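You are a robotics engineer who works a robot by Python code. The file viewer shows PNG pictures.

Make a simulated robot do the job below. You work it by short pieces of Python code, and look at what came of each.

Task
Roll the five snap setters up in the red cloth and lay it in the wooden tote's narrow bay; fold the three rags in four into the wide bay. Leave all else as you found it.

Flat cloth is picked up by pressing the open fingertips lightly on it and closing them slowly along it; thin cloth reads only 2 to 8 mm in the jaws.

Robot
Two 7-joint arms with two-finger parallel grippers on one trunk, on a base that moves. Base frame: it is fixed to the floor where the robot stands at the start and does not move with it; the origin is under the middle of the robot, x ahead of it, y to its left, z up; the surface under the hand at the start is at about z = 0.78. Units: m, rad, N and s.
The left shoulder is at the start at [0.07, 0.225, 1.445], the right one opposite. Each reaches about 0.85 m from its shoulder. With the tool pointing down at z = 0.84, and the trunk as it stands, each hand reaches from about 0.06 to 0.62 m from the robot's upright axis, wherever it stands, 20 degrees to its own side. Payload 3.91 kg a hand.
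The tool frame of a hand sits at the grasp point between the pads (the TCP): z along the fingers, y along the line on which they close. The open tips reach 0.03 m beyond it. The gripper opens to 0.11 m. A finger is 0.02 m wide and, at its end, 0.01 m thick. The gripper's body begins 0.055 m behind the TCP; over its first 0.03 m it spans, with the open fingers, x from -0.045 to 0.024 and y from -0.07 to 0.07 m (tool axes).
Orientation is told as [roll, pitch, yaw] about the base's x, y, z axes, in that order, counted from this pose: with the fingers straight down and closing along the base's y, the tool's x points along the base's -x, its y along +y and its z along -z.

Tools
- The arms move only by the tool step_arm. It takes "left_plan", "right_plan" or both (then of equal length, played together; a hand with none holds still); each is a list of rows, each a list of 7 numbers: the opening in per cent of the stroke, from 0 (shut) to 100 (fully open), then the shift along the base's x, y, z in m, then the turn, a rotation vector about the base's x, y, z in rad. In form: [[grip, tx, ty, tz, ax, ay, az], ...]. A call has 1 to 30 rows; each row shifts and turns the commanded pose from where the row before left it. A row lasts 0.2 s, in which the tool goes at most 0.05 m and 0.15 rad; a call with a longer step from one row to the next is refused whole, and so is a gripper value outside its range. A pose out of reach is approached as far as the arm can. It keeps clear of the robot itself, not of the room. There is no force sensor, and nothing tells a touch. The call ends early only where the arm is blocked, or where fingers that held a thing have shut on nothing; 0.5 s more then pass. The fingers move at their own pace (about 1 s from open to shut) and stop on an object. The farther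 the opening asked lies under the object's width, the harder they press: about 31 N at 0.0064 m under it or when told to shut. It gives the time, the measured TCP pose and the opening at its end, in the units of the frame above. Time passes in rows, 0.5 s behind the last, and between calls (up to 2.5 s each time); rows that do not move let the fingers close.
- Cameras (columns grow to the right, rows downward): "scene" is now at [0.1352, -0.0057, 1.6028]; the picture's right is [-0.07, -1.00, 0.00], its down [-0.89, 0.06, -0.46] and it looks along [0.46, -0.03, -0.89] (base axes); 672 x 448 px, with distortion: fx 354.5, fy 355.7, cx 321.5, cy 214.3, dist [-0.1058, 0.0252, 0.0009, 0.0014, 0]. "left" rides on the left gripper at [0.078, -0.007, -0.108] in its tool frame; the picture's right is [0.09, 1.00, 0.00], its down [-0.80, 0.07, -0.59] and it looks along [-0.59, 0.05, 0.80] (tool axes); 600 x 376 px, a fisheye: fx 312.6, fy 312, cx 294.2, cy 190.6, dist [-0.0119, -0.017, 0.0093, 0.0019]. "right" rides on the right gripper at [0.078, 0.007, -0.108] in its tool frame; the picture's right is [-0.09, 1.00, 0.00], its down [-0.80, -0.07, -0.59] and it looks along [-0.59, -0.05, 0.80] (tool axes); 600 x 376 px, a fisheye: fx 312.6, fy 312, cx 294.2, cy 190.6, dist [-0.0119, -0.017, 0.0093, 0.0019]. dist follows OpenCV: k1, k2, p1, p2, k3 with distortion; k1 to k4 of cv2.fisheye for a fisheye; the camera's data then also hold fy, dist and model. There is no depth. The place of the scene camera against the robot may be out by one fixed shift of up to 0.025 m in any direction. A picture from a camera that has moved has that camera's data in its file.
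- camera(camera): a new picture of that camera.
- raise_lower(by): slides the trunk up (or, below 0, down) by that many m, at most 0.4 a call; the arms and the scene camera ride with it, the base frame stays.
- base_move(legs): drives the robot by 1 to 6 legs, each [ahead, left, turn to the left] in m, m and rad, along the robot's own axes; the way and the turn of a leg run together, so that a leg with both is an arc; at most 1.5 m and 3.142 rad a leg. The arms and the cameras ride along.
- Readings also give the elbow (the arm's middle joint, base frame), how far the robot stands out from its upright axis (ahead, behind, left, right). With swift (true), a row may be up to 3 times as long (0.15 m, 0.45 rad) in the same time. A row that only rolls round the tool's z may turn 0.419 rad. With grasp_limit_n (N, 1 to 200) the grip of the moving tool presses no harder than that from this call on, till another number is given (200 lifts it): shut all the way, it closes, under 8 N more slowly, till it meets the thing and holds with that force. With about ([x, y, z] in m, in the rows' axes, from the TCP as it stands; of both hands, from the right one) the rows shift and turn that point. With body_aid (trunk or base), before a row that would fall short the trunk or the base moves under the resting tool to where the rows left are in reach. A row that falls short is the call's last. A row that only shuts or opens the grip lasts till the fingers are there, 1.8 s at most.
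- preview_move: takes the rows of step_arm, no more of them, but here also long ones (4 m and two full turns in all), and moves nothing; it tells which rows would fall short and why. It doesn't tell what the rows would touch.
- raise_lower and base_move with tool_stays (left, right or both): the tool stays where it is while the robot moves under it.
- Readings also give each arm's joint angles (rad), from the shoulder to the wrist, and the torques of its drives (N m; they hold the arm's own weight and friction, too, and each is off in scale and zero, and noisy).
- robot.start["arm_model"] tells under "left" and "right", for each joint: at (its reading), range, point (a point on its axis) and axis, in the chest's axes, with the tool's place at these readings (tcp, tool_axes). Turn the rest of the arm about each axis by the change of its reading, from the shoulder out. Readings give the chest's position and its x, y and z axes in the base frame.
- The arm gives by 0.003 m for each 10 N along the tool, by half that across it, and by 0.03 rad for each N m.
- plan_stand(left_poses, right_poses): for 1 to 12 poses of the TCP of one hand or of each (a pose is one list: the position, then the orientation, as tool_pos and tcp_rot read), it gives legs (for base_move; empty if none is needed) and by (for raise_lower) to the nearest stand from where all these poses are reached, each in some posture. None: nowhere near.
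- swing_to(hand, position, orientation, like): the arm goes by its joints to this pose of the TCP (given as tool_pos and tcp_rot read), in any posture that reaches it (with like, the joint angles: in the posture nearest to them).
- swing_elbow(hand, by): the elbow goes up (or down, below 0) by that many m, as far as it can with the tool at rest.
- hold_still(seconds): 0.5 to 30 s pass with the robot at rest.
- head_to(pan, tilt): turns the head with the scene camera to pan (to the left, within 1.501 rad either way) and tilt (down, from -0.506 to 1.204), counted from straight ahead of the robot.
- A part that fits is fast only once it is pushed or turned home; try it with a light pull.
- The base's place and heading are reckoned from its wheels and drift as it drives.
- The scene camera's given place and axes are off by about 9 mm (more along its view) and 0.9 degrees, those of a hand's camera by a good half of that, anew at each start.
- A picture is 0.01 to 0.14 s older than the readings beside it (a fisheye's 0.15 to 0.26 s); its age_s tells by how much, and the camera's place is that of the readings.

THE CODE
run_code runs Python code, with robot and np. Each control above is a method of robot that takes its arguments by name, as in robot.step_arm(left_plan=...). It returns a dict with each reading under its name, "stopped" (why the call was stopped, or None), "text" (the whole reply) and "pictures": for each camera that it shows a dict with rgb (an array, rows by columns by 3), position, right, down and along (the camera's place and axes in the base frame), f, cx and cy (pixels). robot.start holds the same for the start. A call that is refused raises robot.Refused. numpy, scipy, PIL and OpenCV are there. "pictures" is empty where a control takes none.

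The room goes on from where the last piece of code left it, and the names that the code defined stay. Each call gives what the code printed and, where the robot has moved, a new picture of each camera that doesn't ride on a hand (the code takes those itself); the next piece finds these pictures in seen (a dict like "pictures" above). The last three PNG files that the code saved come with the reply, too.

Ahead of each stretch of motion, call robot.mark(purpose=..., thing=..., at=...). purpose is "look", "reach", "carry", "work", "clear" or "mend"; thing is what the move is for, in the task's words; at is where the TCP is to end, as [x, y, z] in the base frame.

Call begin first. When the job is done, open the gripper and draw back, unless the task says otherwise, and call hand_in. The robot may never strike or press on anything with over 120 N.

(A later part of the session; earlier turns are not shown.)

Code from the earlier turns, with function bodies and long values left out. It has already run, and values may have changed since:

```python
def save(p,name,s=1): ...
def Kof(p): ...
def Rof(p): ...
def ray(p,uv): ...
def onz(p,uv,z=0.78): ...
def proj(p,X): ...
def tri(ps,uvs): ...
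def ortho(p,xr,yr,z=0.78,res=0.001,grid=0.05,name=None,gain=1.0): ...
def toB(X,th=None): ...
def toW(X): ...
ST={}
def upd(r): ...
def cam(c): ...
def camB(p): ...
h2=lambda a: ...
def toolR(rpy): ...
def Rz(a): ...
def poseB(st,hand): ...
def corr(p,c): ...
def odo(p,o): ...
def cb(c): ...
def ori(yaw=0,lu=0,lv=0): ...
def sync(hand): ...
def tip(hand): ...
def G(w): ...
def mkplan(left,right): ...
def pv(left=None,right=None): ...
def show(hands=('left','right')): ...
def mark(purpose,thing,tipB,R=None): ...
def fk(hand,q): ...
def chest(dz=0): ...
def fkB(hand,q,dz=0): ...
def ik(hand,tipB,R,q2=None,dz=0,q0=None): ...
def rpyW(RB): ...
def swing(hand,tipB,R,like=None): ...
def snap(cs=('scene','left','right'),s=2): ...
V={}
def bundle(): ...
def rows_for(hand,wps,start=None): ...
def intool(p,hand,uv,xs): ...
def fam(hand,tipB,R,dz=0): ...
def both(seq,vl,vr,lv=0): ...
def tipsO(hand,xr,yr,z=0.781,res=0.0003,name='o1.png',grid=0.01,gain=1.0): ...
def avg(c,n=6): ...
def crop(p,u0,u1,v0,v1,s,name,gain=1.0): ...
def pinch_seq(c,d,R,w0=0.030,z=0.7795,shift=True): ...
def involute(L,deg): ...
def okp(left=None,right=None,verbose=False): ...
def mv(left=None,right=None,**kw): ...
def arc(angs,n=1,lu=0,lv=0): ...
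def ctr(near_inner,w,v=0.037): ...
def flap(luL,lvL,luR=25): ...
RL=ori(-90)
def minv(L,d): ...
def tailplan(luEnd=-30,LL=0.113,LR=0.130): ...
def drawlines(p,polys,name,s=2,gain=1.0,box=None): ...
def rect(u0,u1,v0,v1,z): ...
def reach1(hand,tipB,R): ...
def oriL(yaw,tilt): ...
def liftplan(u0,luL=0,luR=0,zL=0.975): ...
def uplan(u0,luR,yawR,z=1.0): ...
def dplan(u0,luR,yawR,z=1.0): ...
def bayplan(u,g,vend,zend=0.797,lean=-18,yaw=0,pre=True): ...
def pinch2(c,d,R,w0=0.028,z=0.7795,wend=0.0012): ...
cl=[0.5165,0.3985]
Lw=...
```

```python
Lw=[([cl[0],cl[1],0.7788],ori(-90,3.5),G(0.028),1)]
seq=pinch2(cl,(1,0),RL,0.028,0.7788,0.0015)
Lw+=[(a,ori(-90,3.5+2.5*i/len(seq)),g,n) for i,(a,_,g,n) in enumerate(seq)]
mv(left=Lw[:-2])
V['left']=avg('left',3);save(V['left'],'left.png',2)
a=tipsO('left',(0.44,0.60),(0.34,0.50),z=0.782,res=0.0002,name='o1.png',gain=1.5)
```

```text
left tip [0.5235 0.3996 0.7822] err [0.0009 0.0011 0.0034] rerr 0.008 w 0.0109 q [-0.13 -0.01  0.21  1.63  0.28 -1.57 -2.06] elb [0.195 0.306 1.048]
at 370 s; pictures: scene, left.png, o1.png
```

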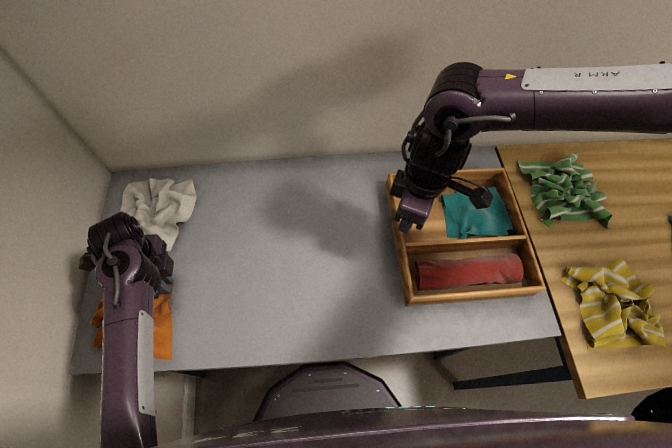

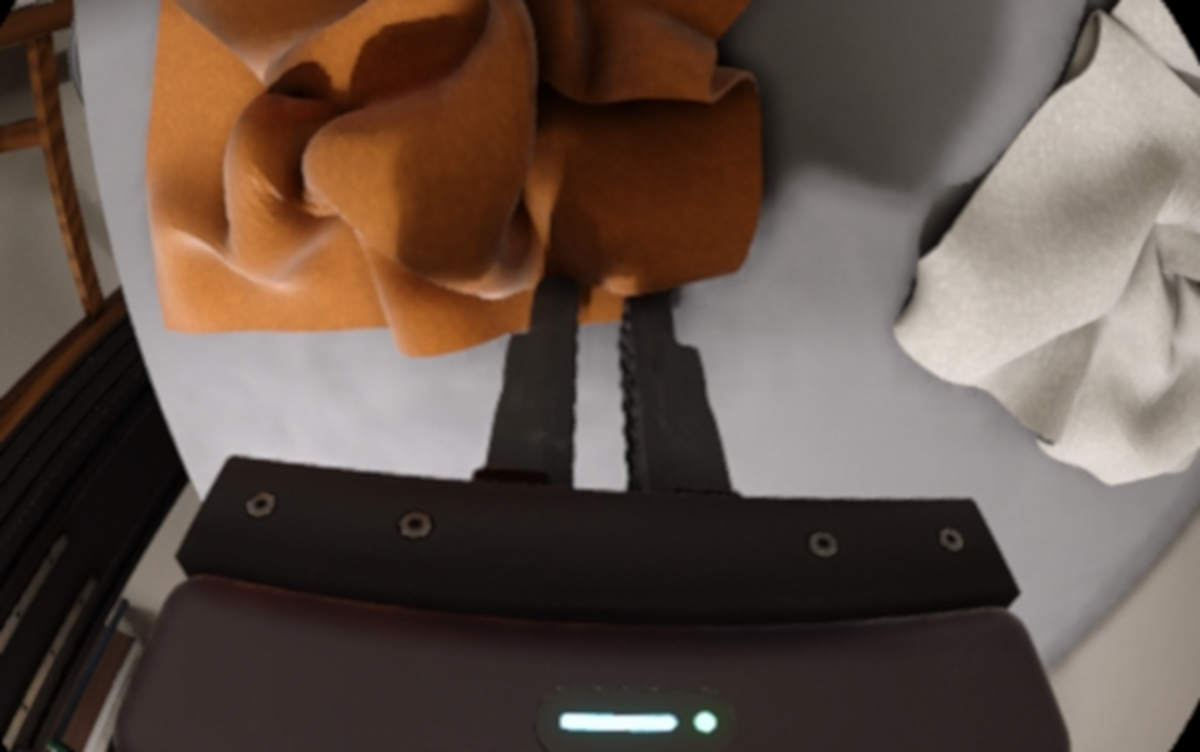

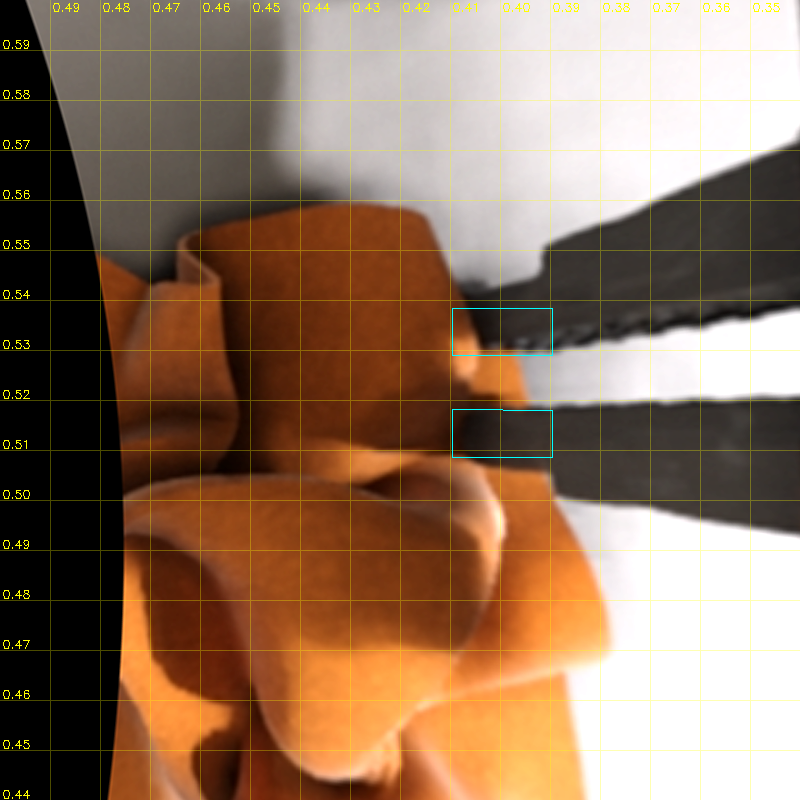

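```python
cl=[0.473,0.3935]
Lw=[([0.5225,0.3975,0.795],ori(-90,4),G(0.014),1),([0.51,0.390,0.812],ori(-90,2),G(0.026),1),([0.48,0.390,0.812],RL,G(0.036),2),([cl[0],cl[1],0.797],RL,G(0.036),1),([cl[0],cl[1],0.7805],RL,G(0.036),2)]
mark('reach','orange rag',Lw[-1][0],RL)
mv(left=Lw)
V['left']=avg('left',3);save(V['left'],'left.png',2)
a=tipsO('left',(0.40,0.56),(0.34,0.50),z=0.782,res=0.0002,name='o1.png',gain=1.5)
```

```text
left tip [0.4732 0.3942 0.7826] err [-0.0001  0.0008  0.0021] rerr 0.009 w 0.0356 q [-0.33 -0.13  0.28  1.82  0.23 -1.46 -2.12] elb [0.137 0.272 1.059]
at 372 s; pictures: scene, left.png, o1.png
```

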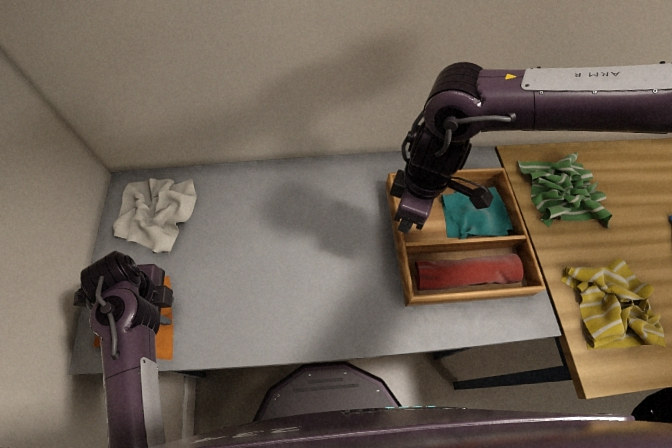

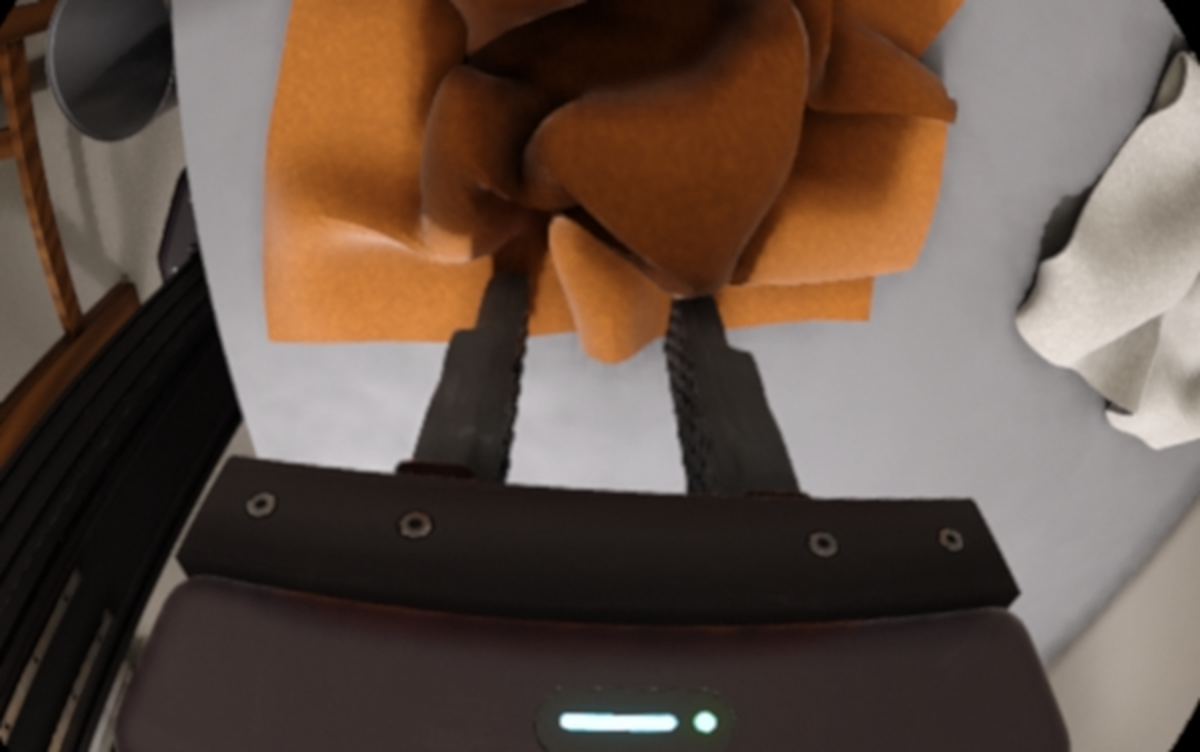

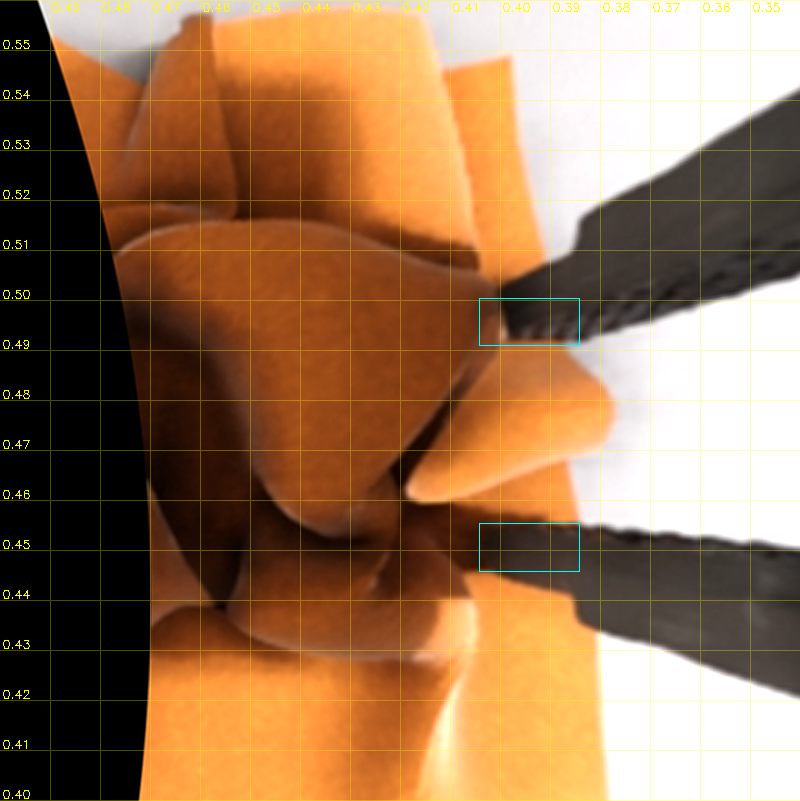

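```python
g2=G(0.002)
Lc=[([cl[0]+0.0003*(i%2),cl[1],0.7825],RL,G(w),1) for i,w in enumerate([0.028,0.020,0.012])]+[([cl[0]+0.0004,cl[1],0.783],RL,g2,2)]
mv(left=Lc)
w=ST['left_grip_width'];print(w)
Lw=[([0.475,0.385,0.789],RL,g2,1),([0.49,0.31,0.792],ori(-90,-2),g2,3),([0.51,0.21,0.792],ori(-90,-5),g2,3),([0.525,0.10,0.790],ori(-90,-7),g2,4)]
print(okp(Lw,None,True))
if w>0.0026:
    mark('carry','orange rag',Lw[-1][0],Lw[-1][1])
    mv(left=Lw)
snap(('scene','left','right'))
```

```text
left tip [0.4735 0.3948 0.7835] err [0.0001 0.0014 0.0005] rerr 0.004 w 0.0028 q [-0.32 -0.13  0.28  1.82  0.23 -1.47 -2.11] elb [0.138 0.273 1.059]
0.0028
PREVIEW 11 every row is in reach
True
left tip [0.5262 0.1002 0.7901] err [0.0011 0.0004 0.0001] rerr 0.007 w 0.0028 q [-0.07 -0.01 -0.72  1.57  0.74 -1.37 -1.59] elb [0.209 0.289 1.048]
at 378 s; pictures: scene, scene.png, left.png, right.png
```

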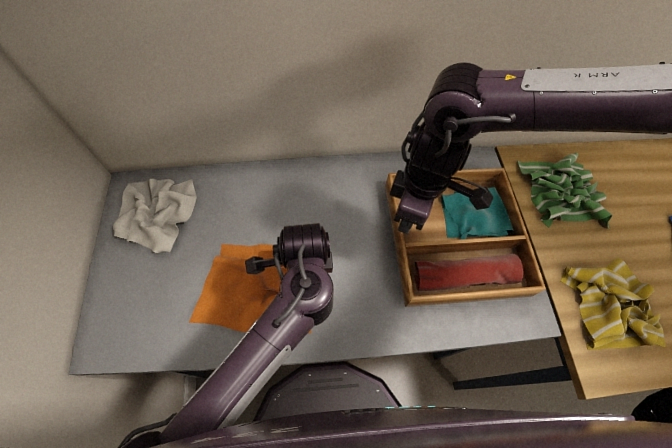

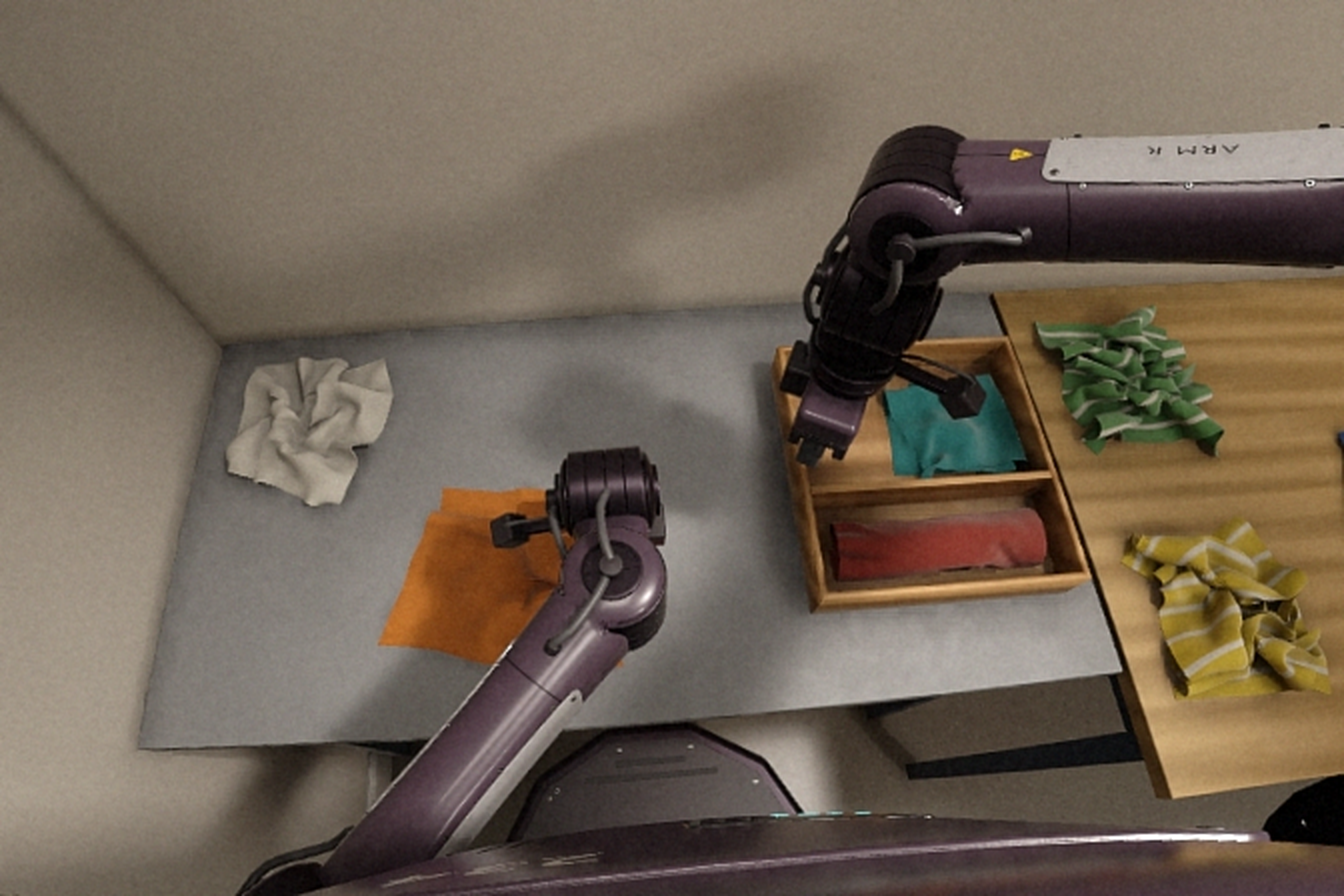

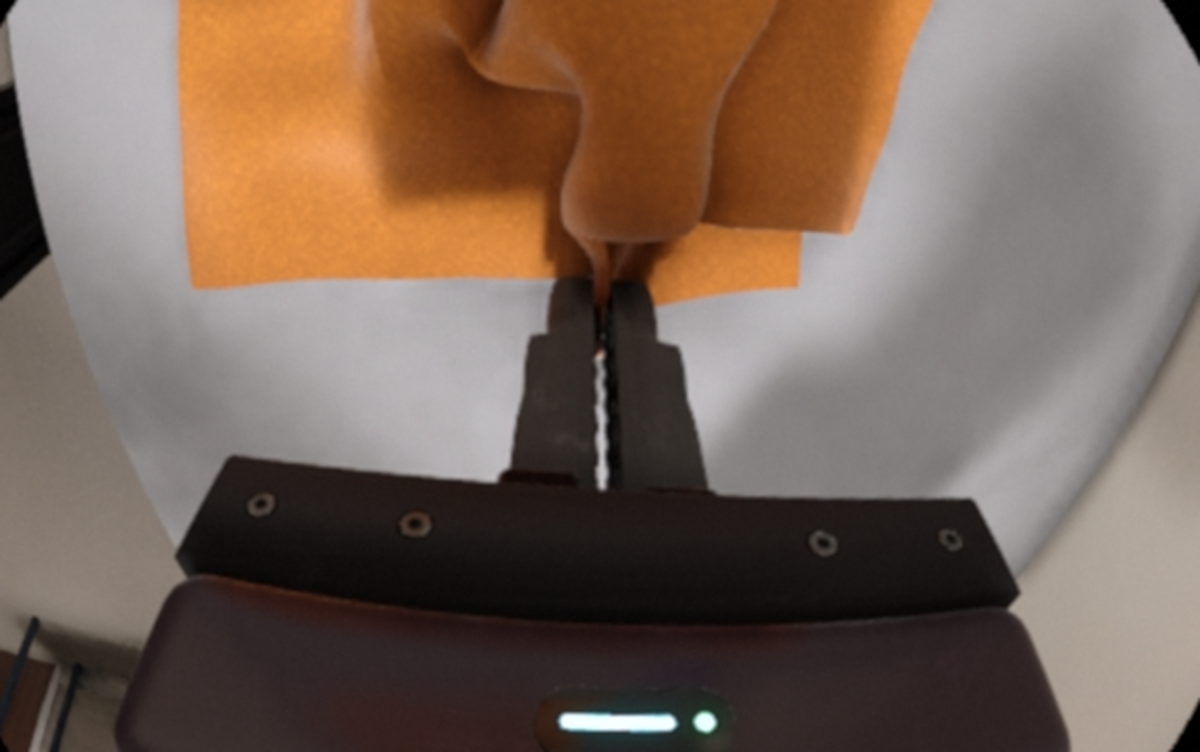

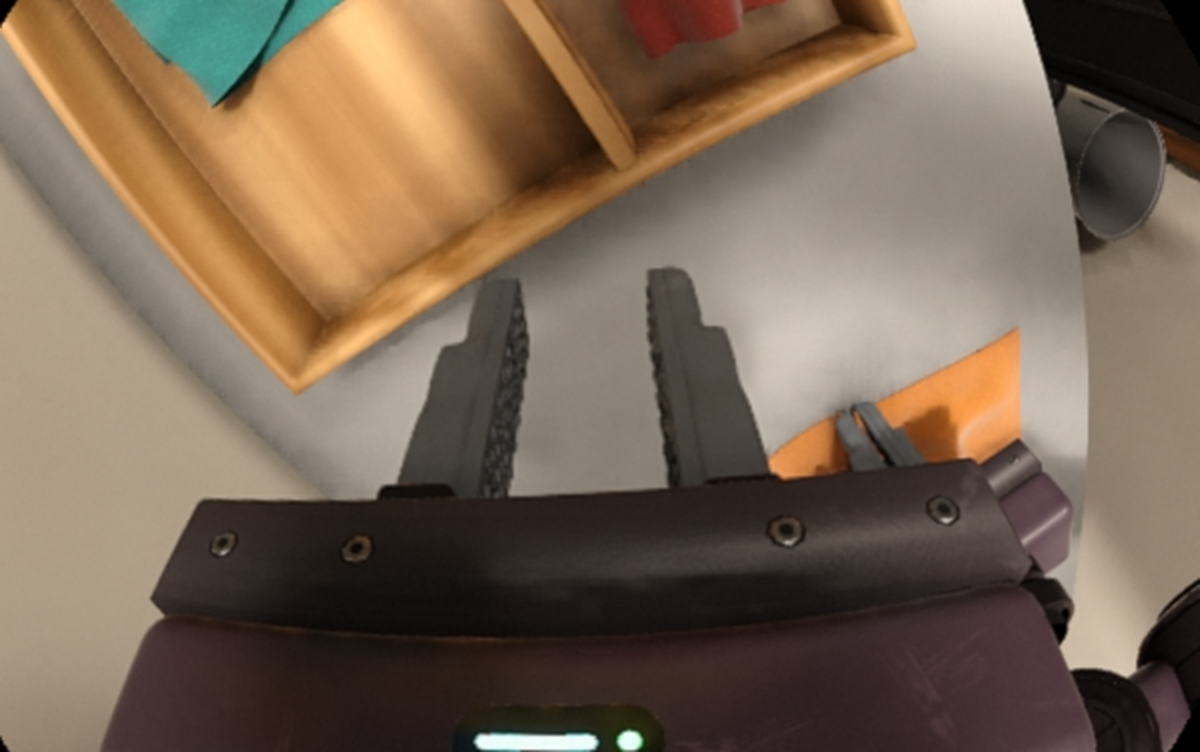

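```python
V['scene']=avg('scene',4);V['left']=avg('left',2)
NL=onz(V['scene'],h2((377,645)),0.782)[0];NR=onz(V['left'],h2((192,288)),0.782)[0];FL=onz(V['scene'],h2((443,488)),0.782)[0]
print(NL.round(4),NR.round(4),FL.round(4),onz(V['right'],h2((1019,327)),0.782)[0].round(4),onz(V['left'],h2((180,20)),0.782)[0].round(4))
Lw=[([0.5255,0.10,0.789],ori(-90,-7),G(0.012),1),([0.5255,0.10,0.790],ori(-90,-7),G(0.022),1),([0.525,0.103,0.83],ori(-91,-6),G(0.024),2),([0.505,0.20,0.86],ori(-96,-3),G(0.028),3),([0.475,0.315,0.83],ori(-102),G(0.028),4)]
Rw=[([0.58,-0.09,0.90],ori(64),G(0.03),2),([0.54,-0.04,0.89],ori(74),G(0.028),3),([0.47,0.05,0.86],ori(84),G(0.028),3),([0.44,0.113,0.83],ori(87),G(0.028),3)]
print(okp(Lw,Rw,True))
mark('reach','orange rag',Lw[-1][0],Lw[-1][1])
mv(left=Lw,right=Rw)
robot.hold_still(seconds=0.5)
V['left']=avg('left',3);V['right']=avg('right',3);V['scene']=avg('scene',3)
a=tipsO('left',(0.40,0.56),(0.22,0.38),z=0.782,res=0.0002,name='o1.png',gain=1.3)
b=tipsO('right',(0.37,0.53),(0.05,0.21),z=0.782,res=0.0002,name='o2.png',gain=1.1)
c=ortho(V['scene'],(0.36,0.70),(0.04,0.40),z=0.782,res=0.0004,grid=0.02,name='o3.png',gain=1.3)
```

```text
[0.4491 0.3489 0.782 ] [0.4118 0.1042 0.782 ] [0.6156 0.2886 0.782 ] [0.4116 0.1026 0.782 ] [0.4206 0.1786 0.782 ]
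PREVIEW 11 every row is in reach
True
left tip [0.4764 0.3164 0.8298] err [ 0.0012  0.0017 -0.0002] rerr 0.014 w 0.0265 q [-0.38  0.05 -0.12  1.97  0.64 -1.59 -2.29] elb [0.123 0.319 1.062]
right tip [0.4414 0.1129 0.8307] err [ 0.0016 -0.0001  0.0007] rerr 0.009 w 0.0271 q [ 1.24  0.06 -2.02  1.66 -1.12 -0.36  1.65] elb [ 0.497 -0.144  1.244]
at 382 s; pictures: scene, o1.png, o2.png, o3.png
```

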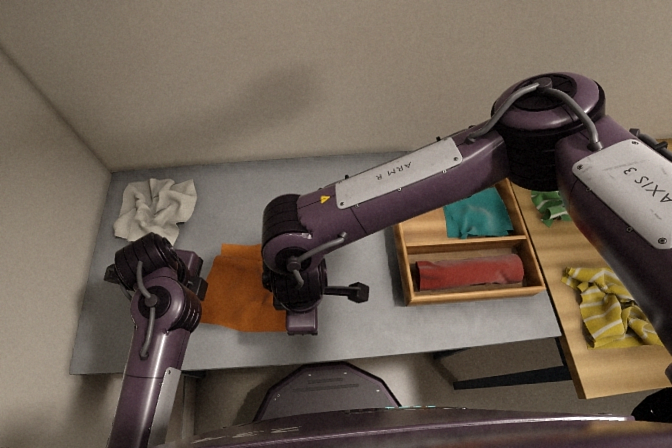

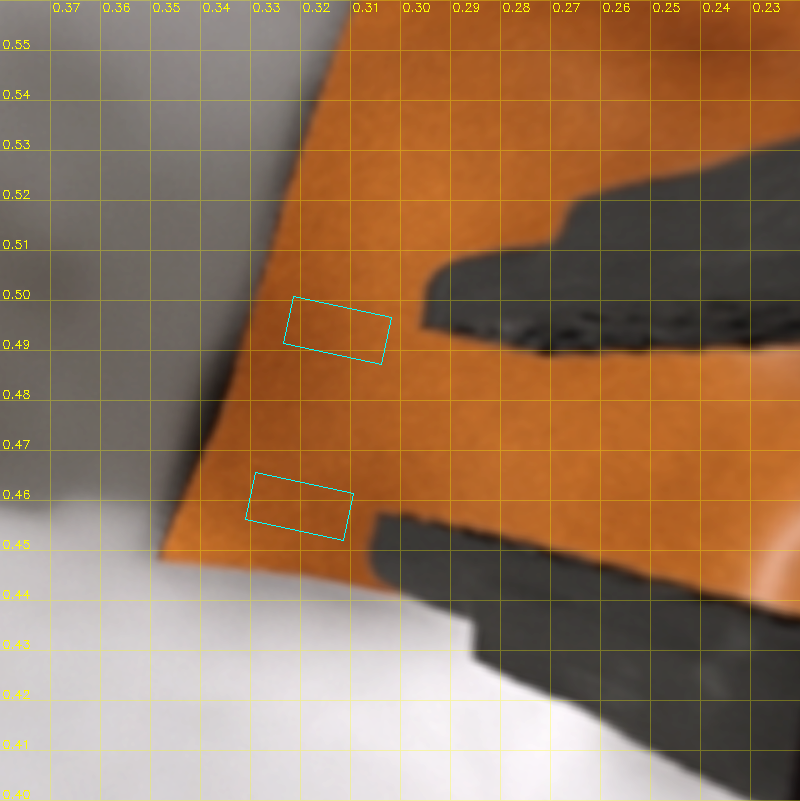

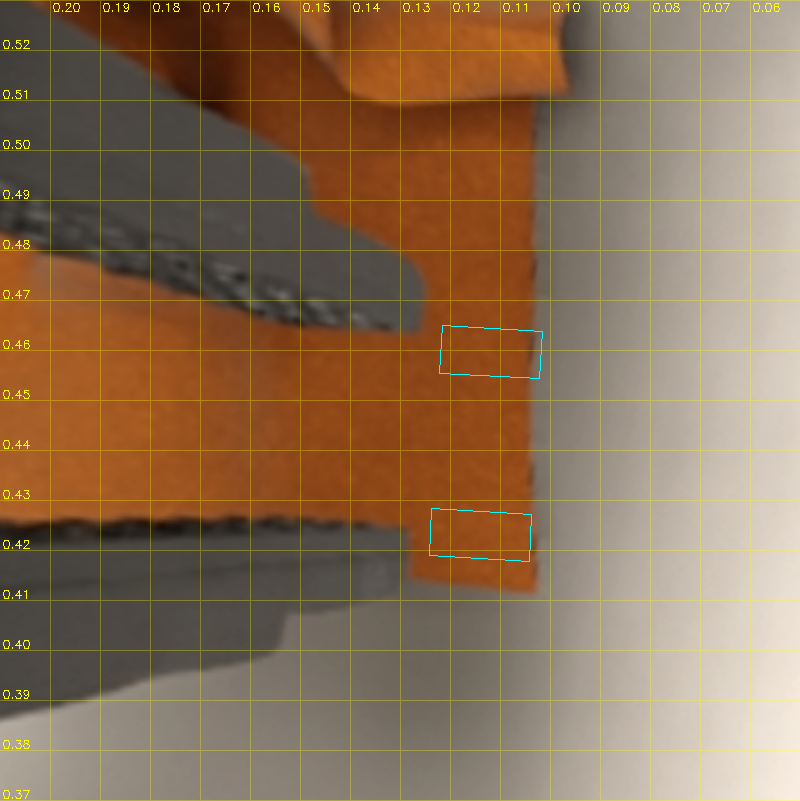

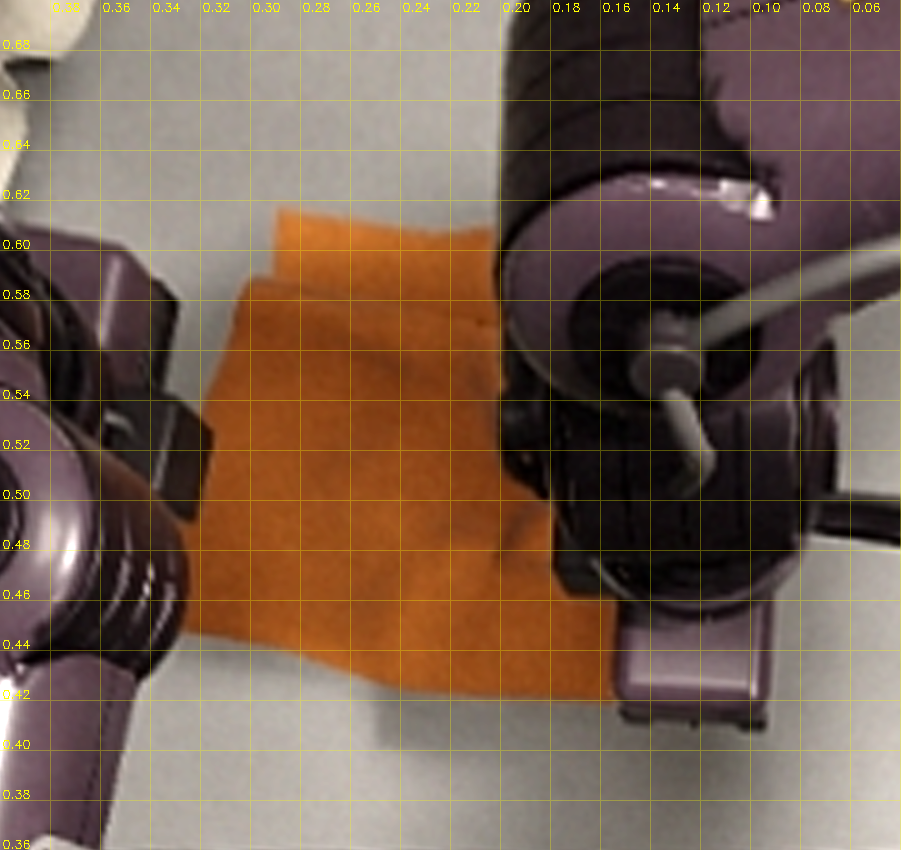

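```python
cl=[0.4697,0.3268];cr=[0.4375,0.1158];RLo=ori(-105);RRo=ori(88)
dl=(np.cos(np.radians(-15)),np.sin(np.radians(-15)));dr=(1,-0.03)
Lw=[([cl[0],cl[1],0.797],RLo,G(0.029),2),([cl[0],cl[1],0.7800],RLo,G(0.029),2)]+pinch2(cl,dl,RLo,0.029,0.7800,0.002)
Rw=[([cr[0],cr[1],0.797],RRo,G(0.029),2),([cr[0],cr[1],0.7795],RRo,G(0.029),2)]+pinch2(cr,dr,RRo,0.029,0.7795,0.002)
mv(left=Lw,right=Rw)
snap(('left','right'))
```

```text
left tip [0.483  0.3246 0.7815] err [0.0009 0.0014 0.0015] rerr 0.011 w 0.0 q [-0.34 -0.08 -0.    1.81  0.53 -1.45 -2.39] elb [0.134 0.283 1.059]
right tip [0.4511 0.1159 0.7817] err [0.0011 0.0004 0.0022] rerr 0.006 w 0.0 q [ 1.17  0.02 -2.09  1.48 -1.01 -0.35  1.51] elb [ 0.487 -0.131  1.221]
at 385 s; pictures: scene, left.png, right.png
```

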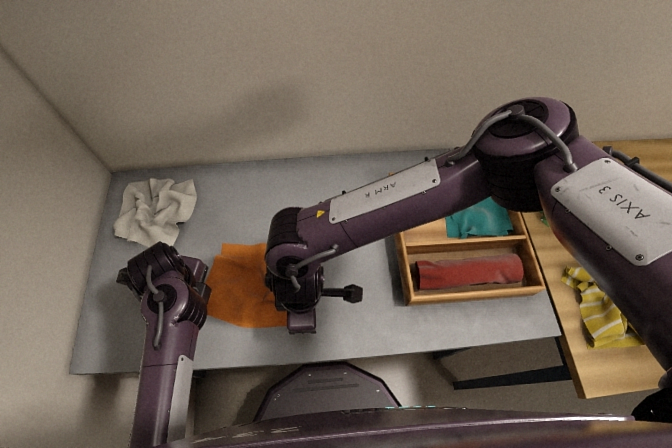

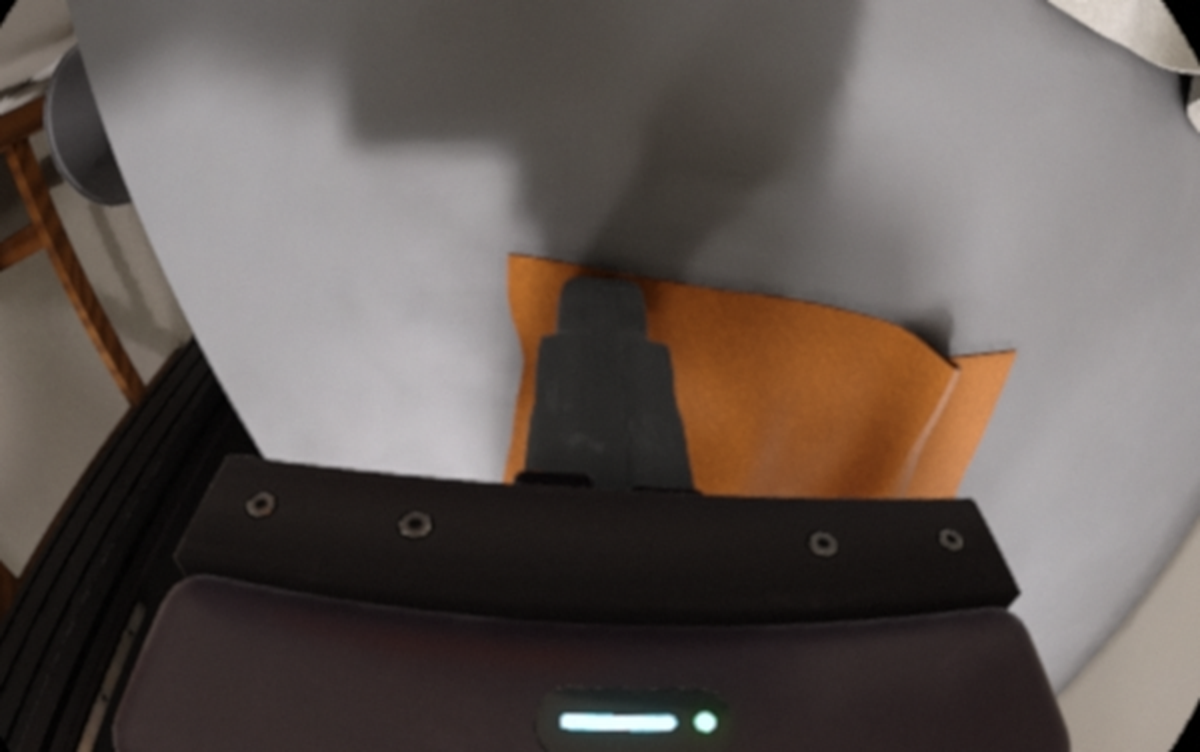

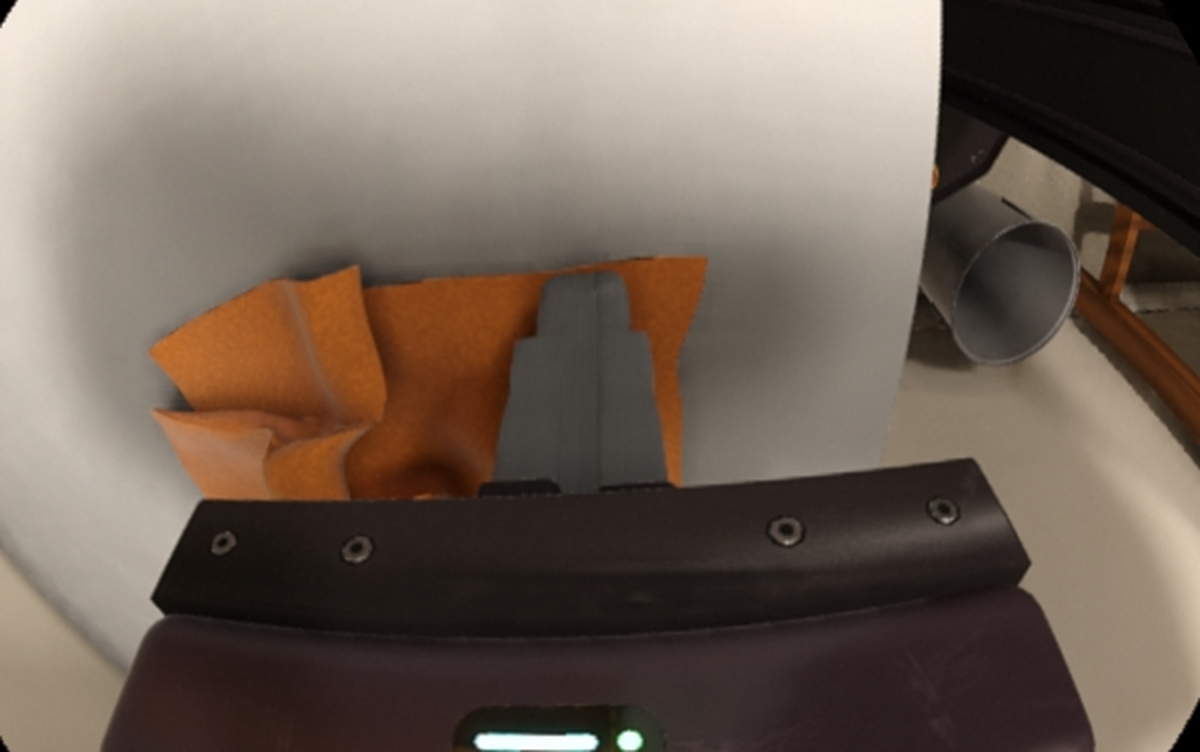

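```python
V['left']=avg('left',3);V['right']=avg('right',3)
a=tipsO('left',(0.42,0.58),(0.23,0.39),z=0.782,res=0.0002,name='o1.png',gain=1.3)
b=tipsO('right',(0.39,0.55),(0.05,0.21),z=0.782,res=0.0002,name='o2.png',gain=1.2)
print(onz(V['left'],h2((510,254)),0.781),onz(V['left'],h2((750,293)),0.781),onz(V['right'],h2((707,257)),0.781),onz(V['right'],h2((450,279)),0.781))
```

```text
[[0.4644 0.3437 0.781 ]] [[0.5228 0.3224 0.781 ]] [[0.4187 0.1054 0.781 ]] [[0.4836 0.1035 0.781 ]]
at 385 s; pictures: o1.png, o2.png
```

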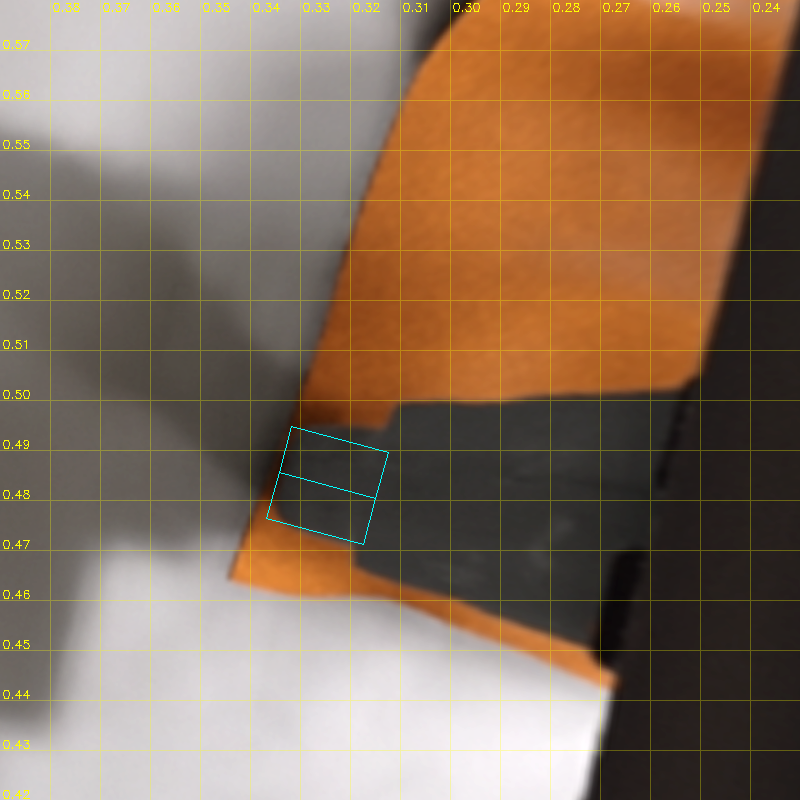

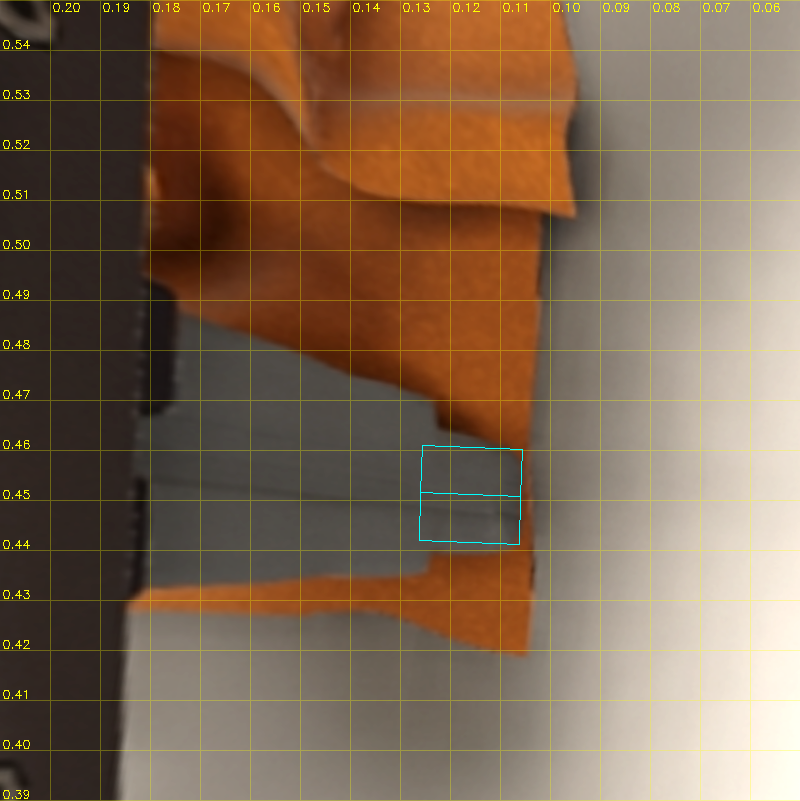

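```python
def gather(c,d,R,w0,z,ws):
    c=np.array([c[0],c[1],z]);d=np.array([d[0],d[1],0.]);out=[];prev=w0
    for w in ws:
        out.append((c+d*((w0-prev)/2*0.95+0.0005),R,G(w),1));prev=w
    return out
cl=[0.4925,0.3195];cr=[0.4540,0.1160];RLo=ori(-109);RRo=ori(88)
dl=(np.cos(np.radians(-19)),np.sin(np.radians(-19)))
ws=[0.0428,0.0396,0.0364,0.033,0.0295,0.026,0.0225,0.019,0.0155]
Lw=[([0.483,0.323,0.789],ori(-106),G(0.006),1),([0.489,0.321,0.793],RLo,G(0.046),2),([cl[0],cl[1],0.790],RLo,G(0.046),1),([cl[0],cl[1],0.7795],RLo,G(0.046),2)]+gather(cl,dl,RLo,0.046,0.7795,ws)
Rw=[([0.4505,0.116,0.789],RRo,G(0.006),1),([0.453,0.116,0.793],RRo,G(0.046),2),([cr[0],cr[1],0.790],RRo,G(0.046),1),([cr[0],cr[1],0.7792],RRo,G(0.046),2)]+gather(cr,dr,RRo,0.046,0.7792,ws)
mark('mend','orange rag',Lw[-1][0],RLo)
mv(left=Lw,right=Rw)
snap(('left','right'))
```

```text
left tip [0.5057 0.3159 0.7815] err [0.0006 0.001  0.002 ] rerr 0.008 w 0.0139 q [-0.26 -0.04 -0.04  1.75  0.49 -1.47 -2.37] elb [0.155 0.292 1.054]
right tip [0.468  0.1161 0.7818] err [0.001  0.0004 0.0026] rerr 0.010 w 0.0142 q [ 1.17  0.02 -2.08  1.44 -1.01 -0.32  1.46] elb [ 0.488 -0.132  1.223]
at 389 s; pictures: scene, left.png, right.png
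```

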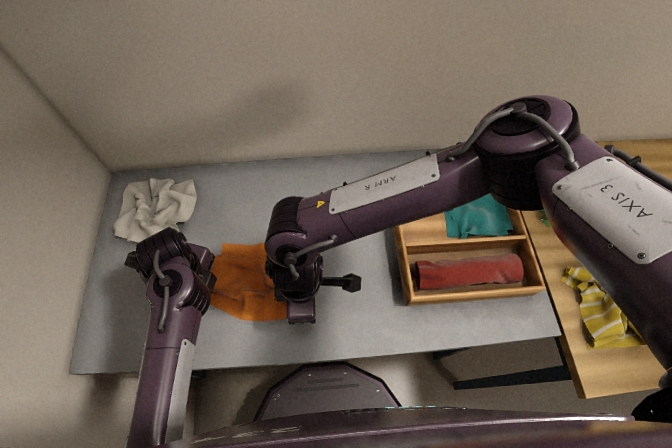

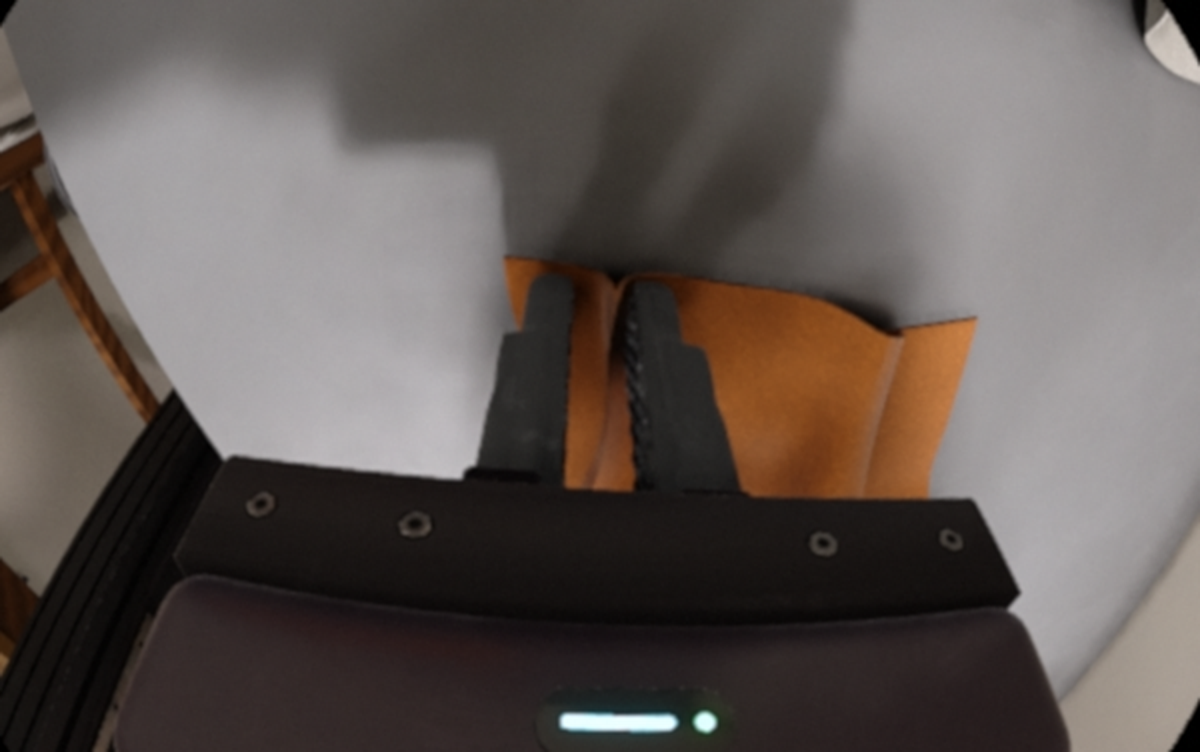

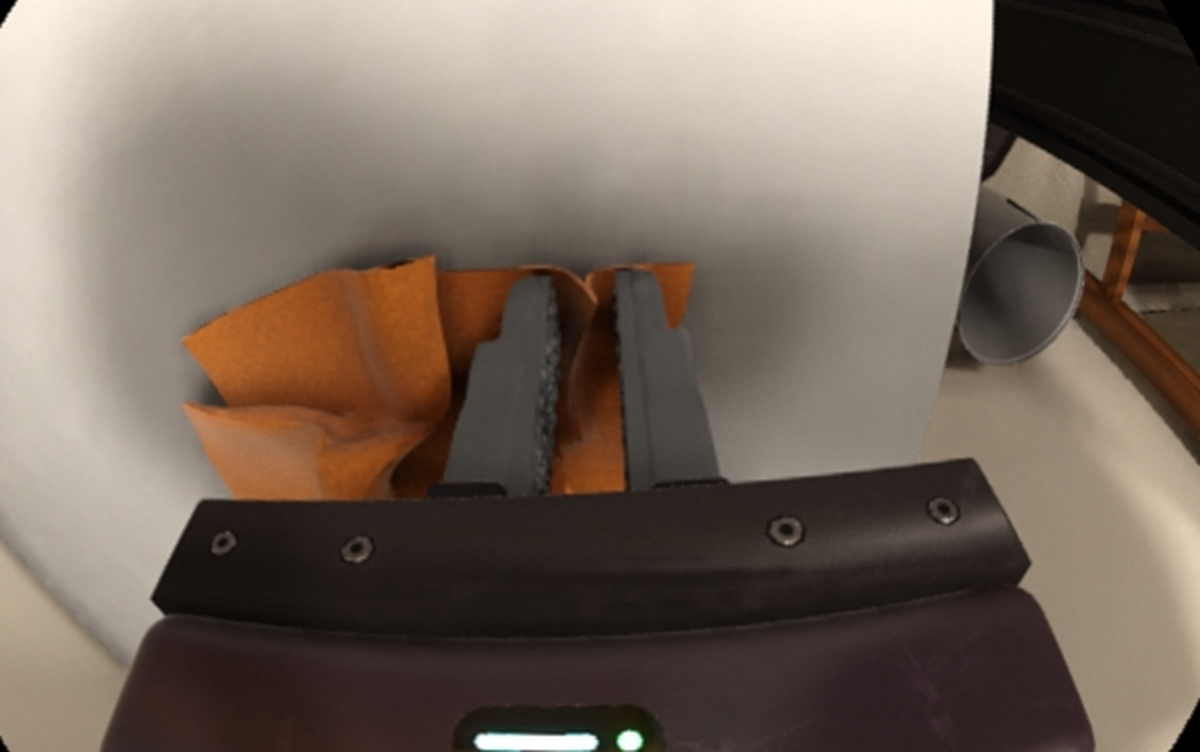

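```python
pl_=np.array(Lw[-1][0]);pr_=np.array(Rw[-1][0]);DL=np.array([*dl,0]);DR=np.array([1,-0.03,0])
Lw=[(pl_+DL*0.0016,RLo,G(0.012),1),(pl_+DL*0.003,RLo,G(0.0085),1),(pl_+DL*0.0045,RLo,g2,2)]
Rw=[(pr_+DR*0.0016,RRo,G(0.012),1),(pr_+DR*0.003,RRo,G(0.0085),1),(pr_+DR*0.0045,RRo,g2,2)]
mv(left=Lw,right=Rw)
V['left']=avg('left',3);V['right']=avg('right',3)
a=tipsO('left',(0.44,0.60),(0.23,0.39),z=0.782,res=0.0002,name='o1.png',gain=1.3)
b=tipsO('right',(0.40,0.56),(0.05,0.21),z=0.782,res=0.0002,name='o2.png',gain=1.2)
```

```text
left tip [0.51   0.3147 0.7815] err [0.0004 0.0013 0.002 ] rerr 0.011 w 0.0025 q [-0.26 -0.05 -0.03  1.74  0.49 -1.47 -2.37] elb [0.158 0.29  1.054]
right tip [0.4724 0.1161 0.7817] err [0.0005 0.0006 0.0025] rerr 0.004 w 0.0025 q [ 1.19  0.01 -2.1   1.44 -0.99 -0.31  1.47] elb [ 0.489 -0.129  1.227]
at 392 s; pictures: scene, o1.png, o2.png
```

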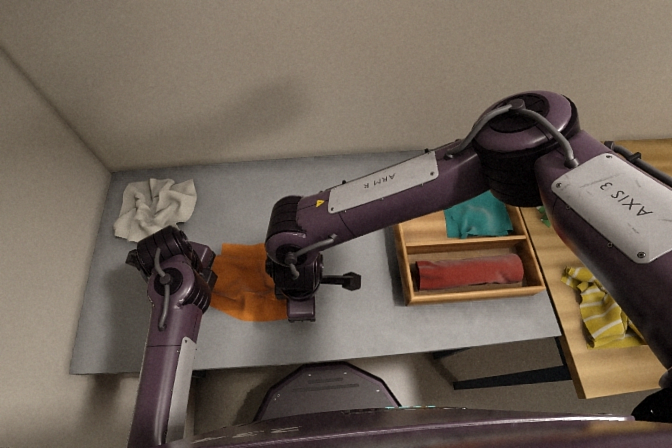

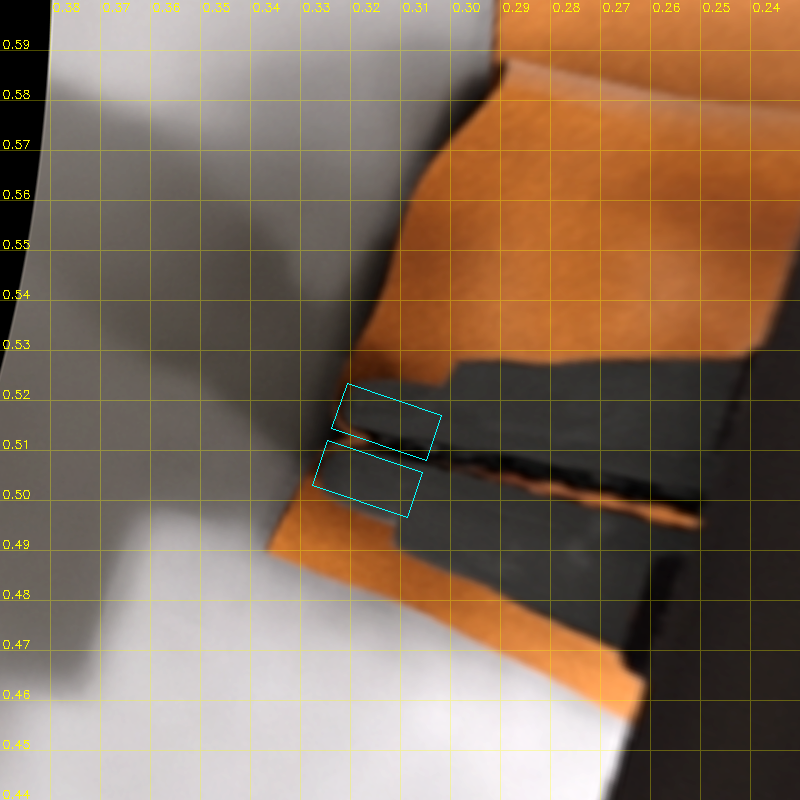

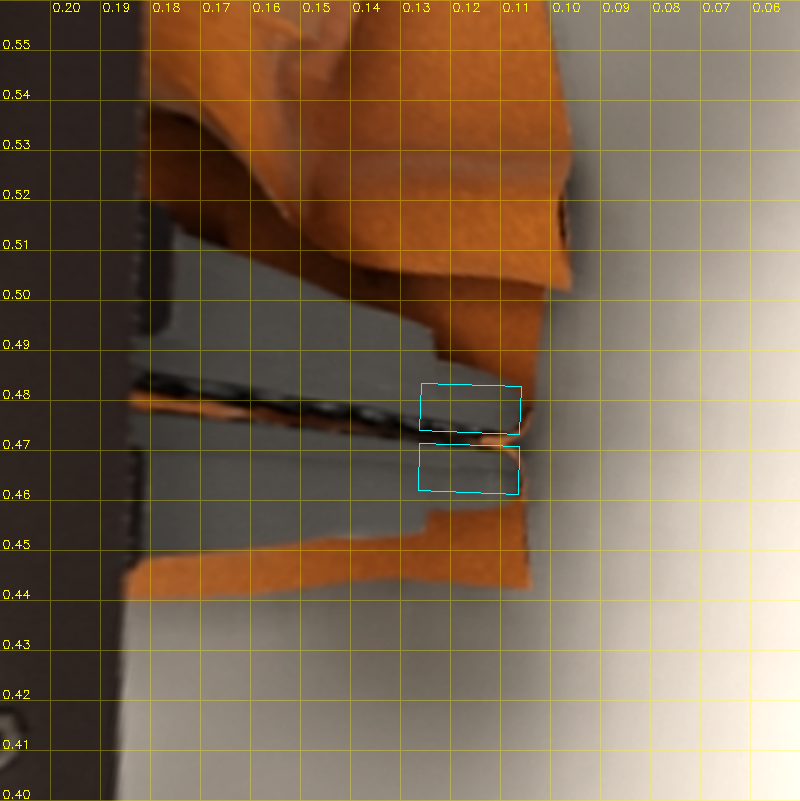

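```python
def hang(u0,vl,vr,z,luL,luR,g,yl0,yr0):
    a=tip('left');b=tip('right');Lw=[];Rw=[]
    for f,fz,n in[(0.08,0.12,2),(0.45,0.45,2),(0.85,0.8,2),(1,1,2)]:
        Lw.append(([a[0]+(u0-a[0])*f,a[1]+(vl-a[1])*f,a[2]+(z-a[2])*fz],ori(yl0+(-90-yl0)*f,luL*f),g,n))
        Rw.append(([b[0]+(u0-b[0])*f,b[1]+(vr-b[1])*f,b[2]+(z-b[2])*fz],ori(yr0+(90-yr0)*f,luR*f),g,n))
    return Lw,Rw
def lay(u0,vl,vr,z,luL,luR,g,uend=0.105):
    Lw=[];Rw=[]
    for du,dz,f,n in[(0.03,0.014,.95,1),(0.065,0.04,.85,1),(0.10,0.074,.7,1),(0.128,0.106,.6,1),(0.14,0.13,.5,1),(0.128,0.158,.45,2),(uend,z-0.81,.3,2)]:
        Lw.append(([u0+du,vl,z-dz],ori(-90,luL*f),g,n));Rw.append(([u0+du,vr,z-dz],ori(90,luR*f),g,n))
    return Lw,Rw
for u0,luR in[(0.46,0),(0.46,10),(0.47,5),(0.47,12)]:
    a,b=hang(u0,0.210,-0.005,0.995,-15,luR,g2,-109,88);c,d=lay(u0,0.210,-0.005,0.995,-15,luR,g2)
    print(u0,luR,okp(a+c,b+d))
```

```text
0.46 0 True
0.46 10 True
0.47 5 True
0.47 12 True
at 392 s; pictures: scene
```

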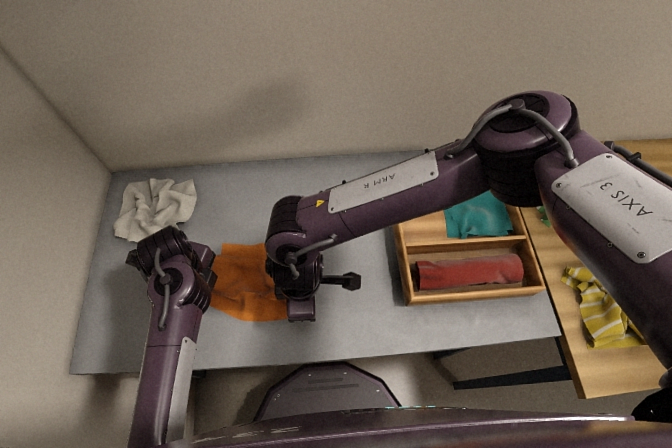

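```python
a,b=hang(0.462,0.210,-0.005,0.995,-15,3,g2,-109,88)
mark('work','orange rag',a[-1][0],a[-1][1])
mv(left=a,right=b)
robot.hold_still(seconds=0.6)
snap(('scene','left','right'))
```

```text
left tip [0.4626 0.2107 0.9948] err [ 0.0004  0.0009 -0.0003] rerr 0.009 w 0.0024 q [-0.06  0.68 -0.87  2.49  0.7  -1.8  -1.22] elb [0.213 0.484 1.105]
right tip [ 0.4637 -0.0048  0.9955] err [0.0018 0.0002 0.0005] rerr 0.005 w 0.0025 q [ 1.75  0.51 -1.98  2.2  -1.22  0.    1.65] elb [ 0.483 -0.274  1.389]
at 396 s; pictures: scene, scene.png, left.png, right.png
```

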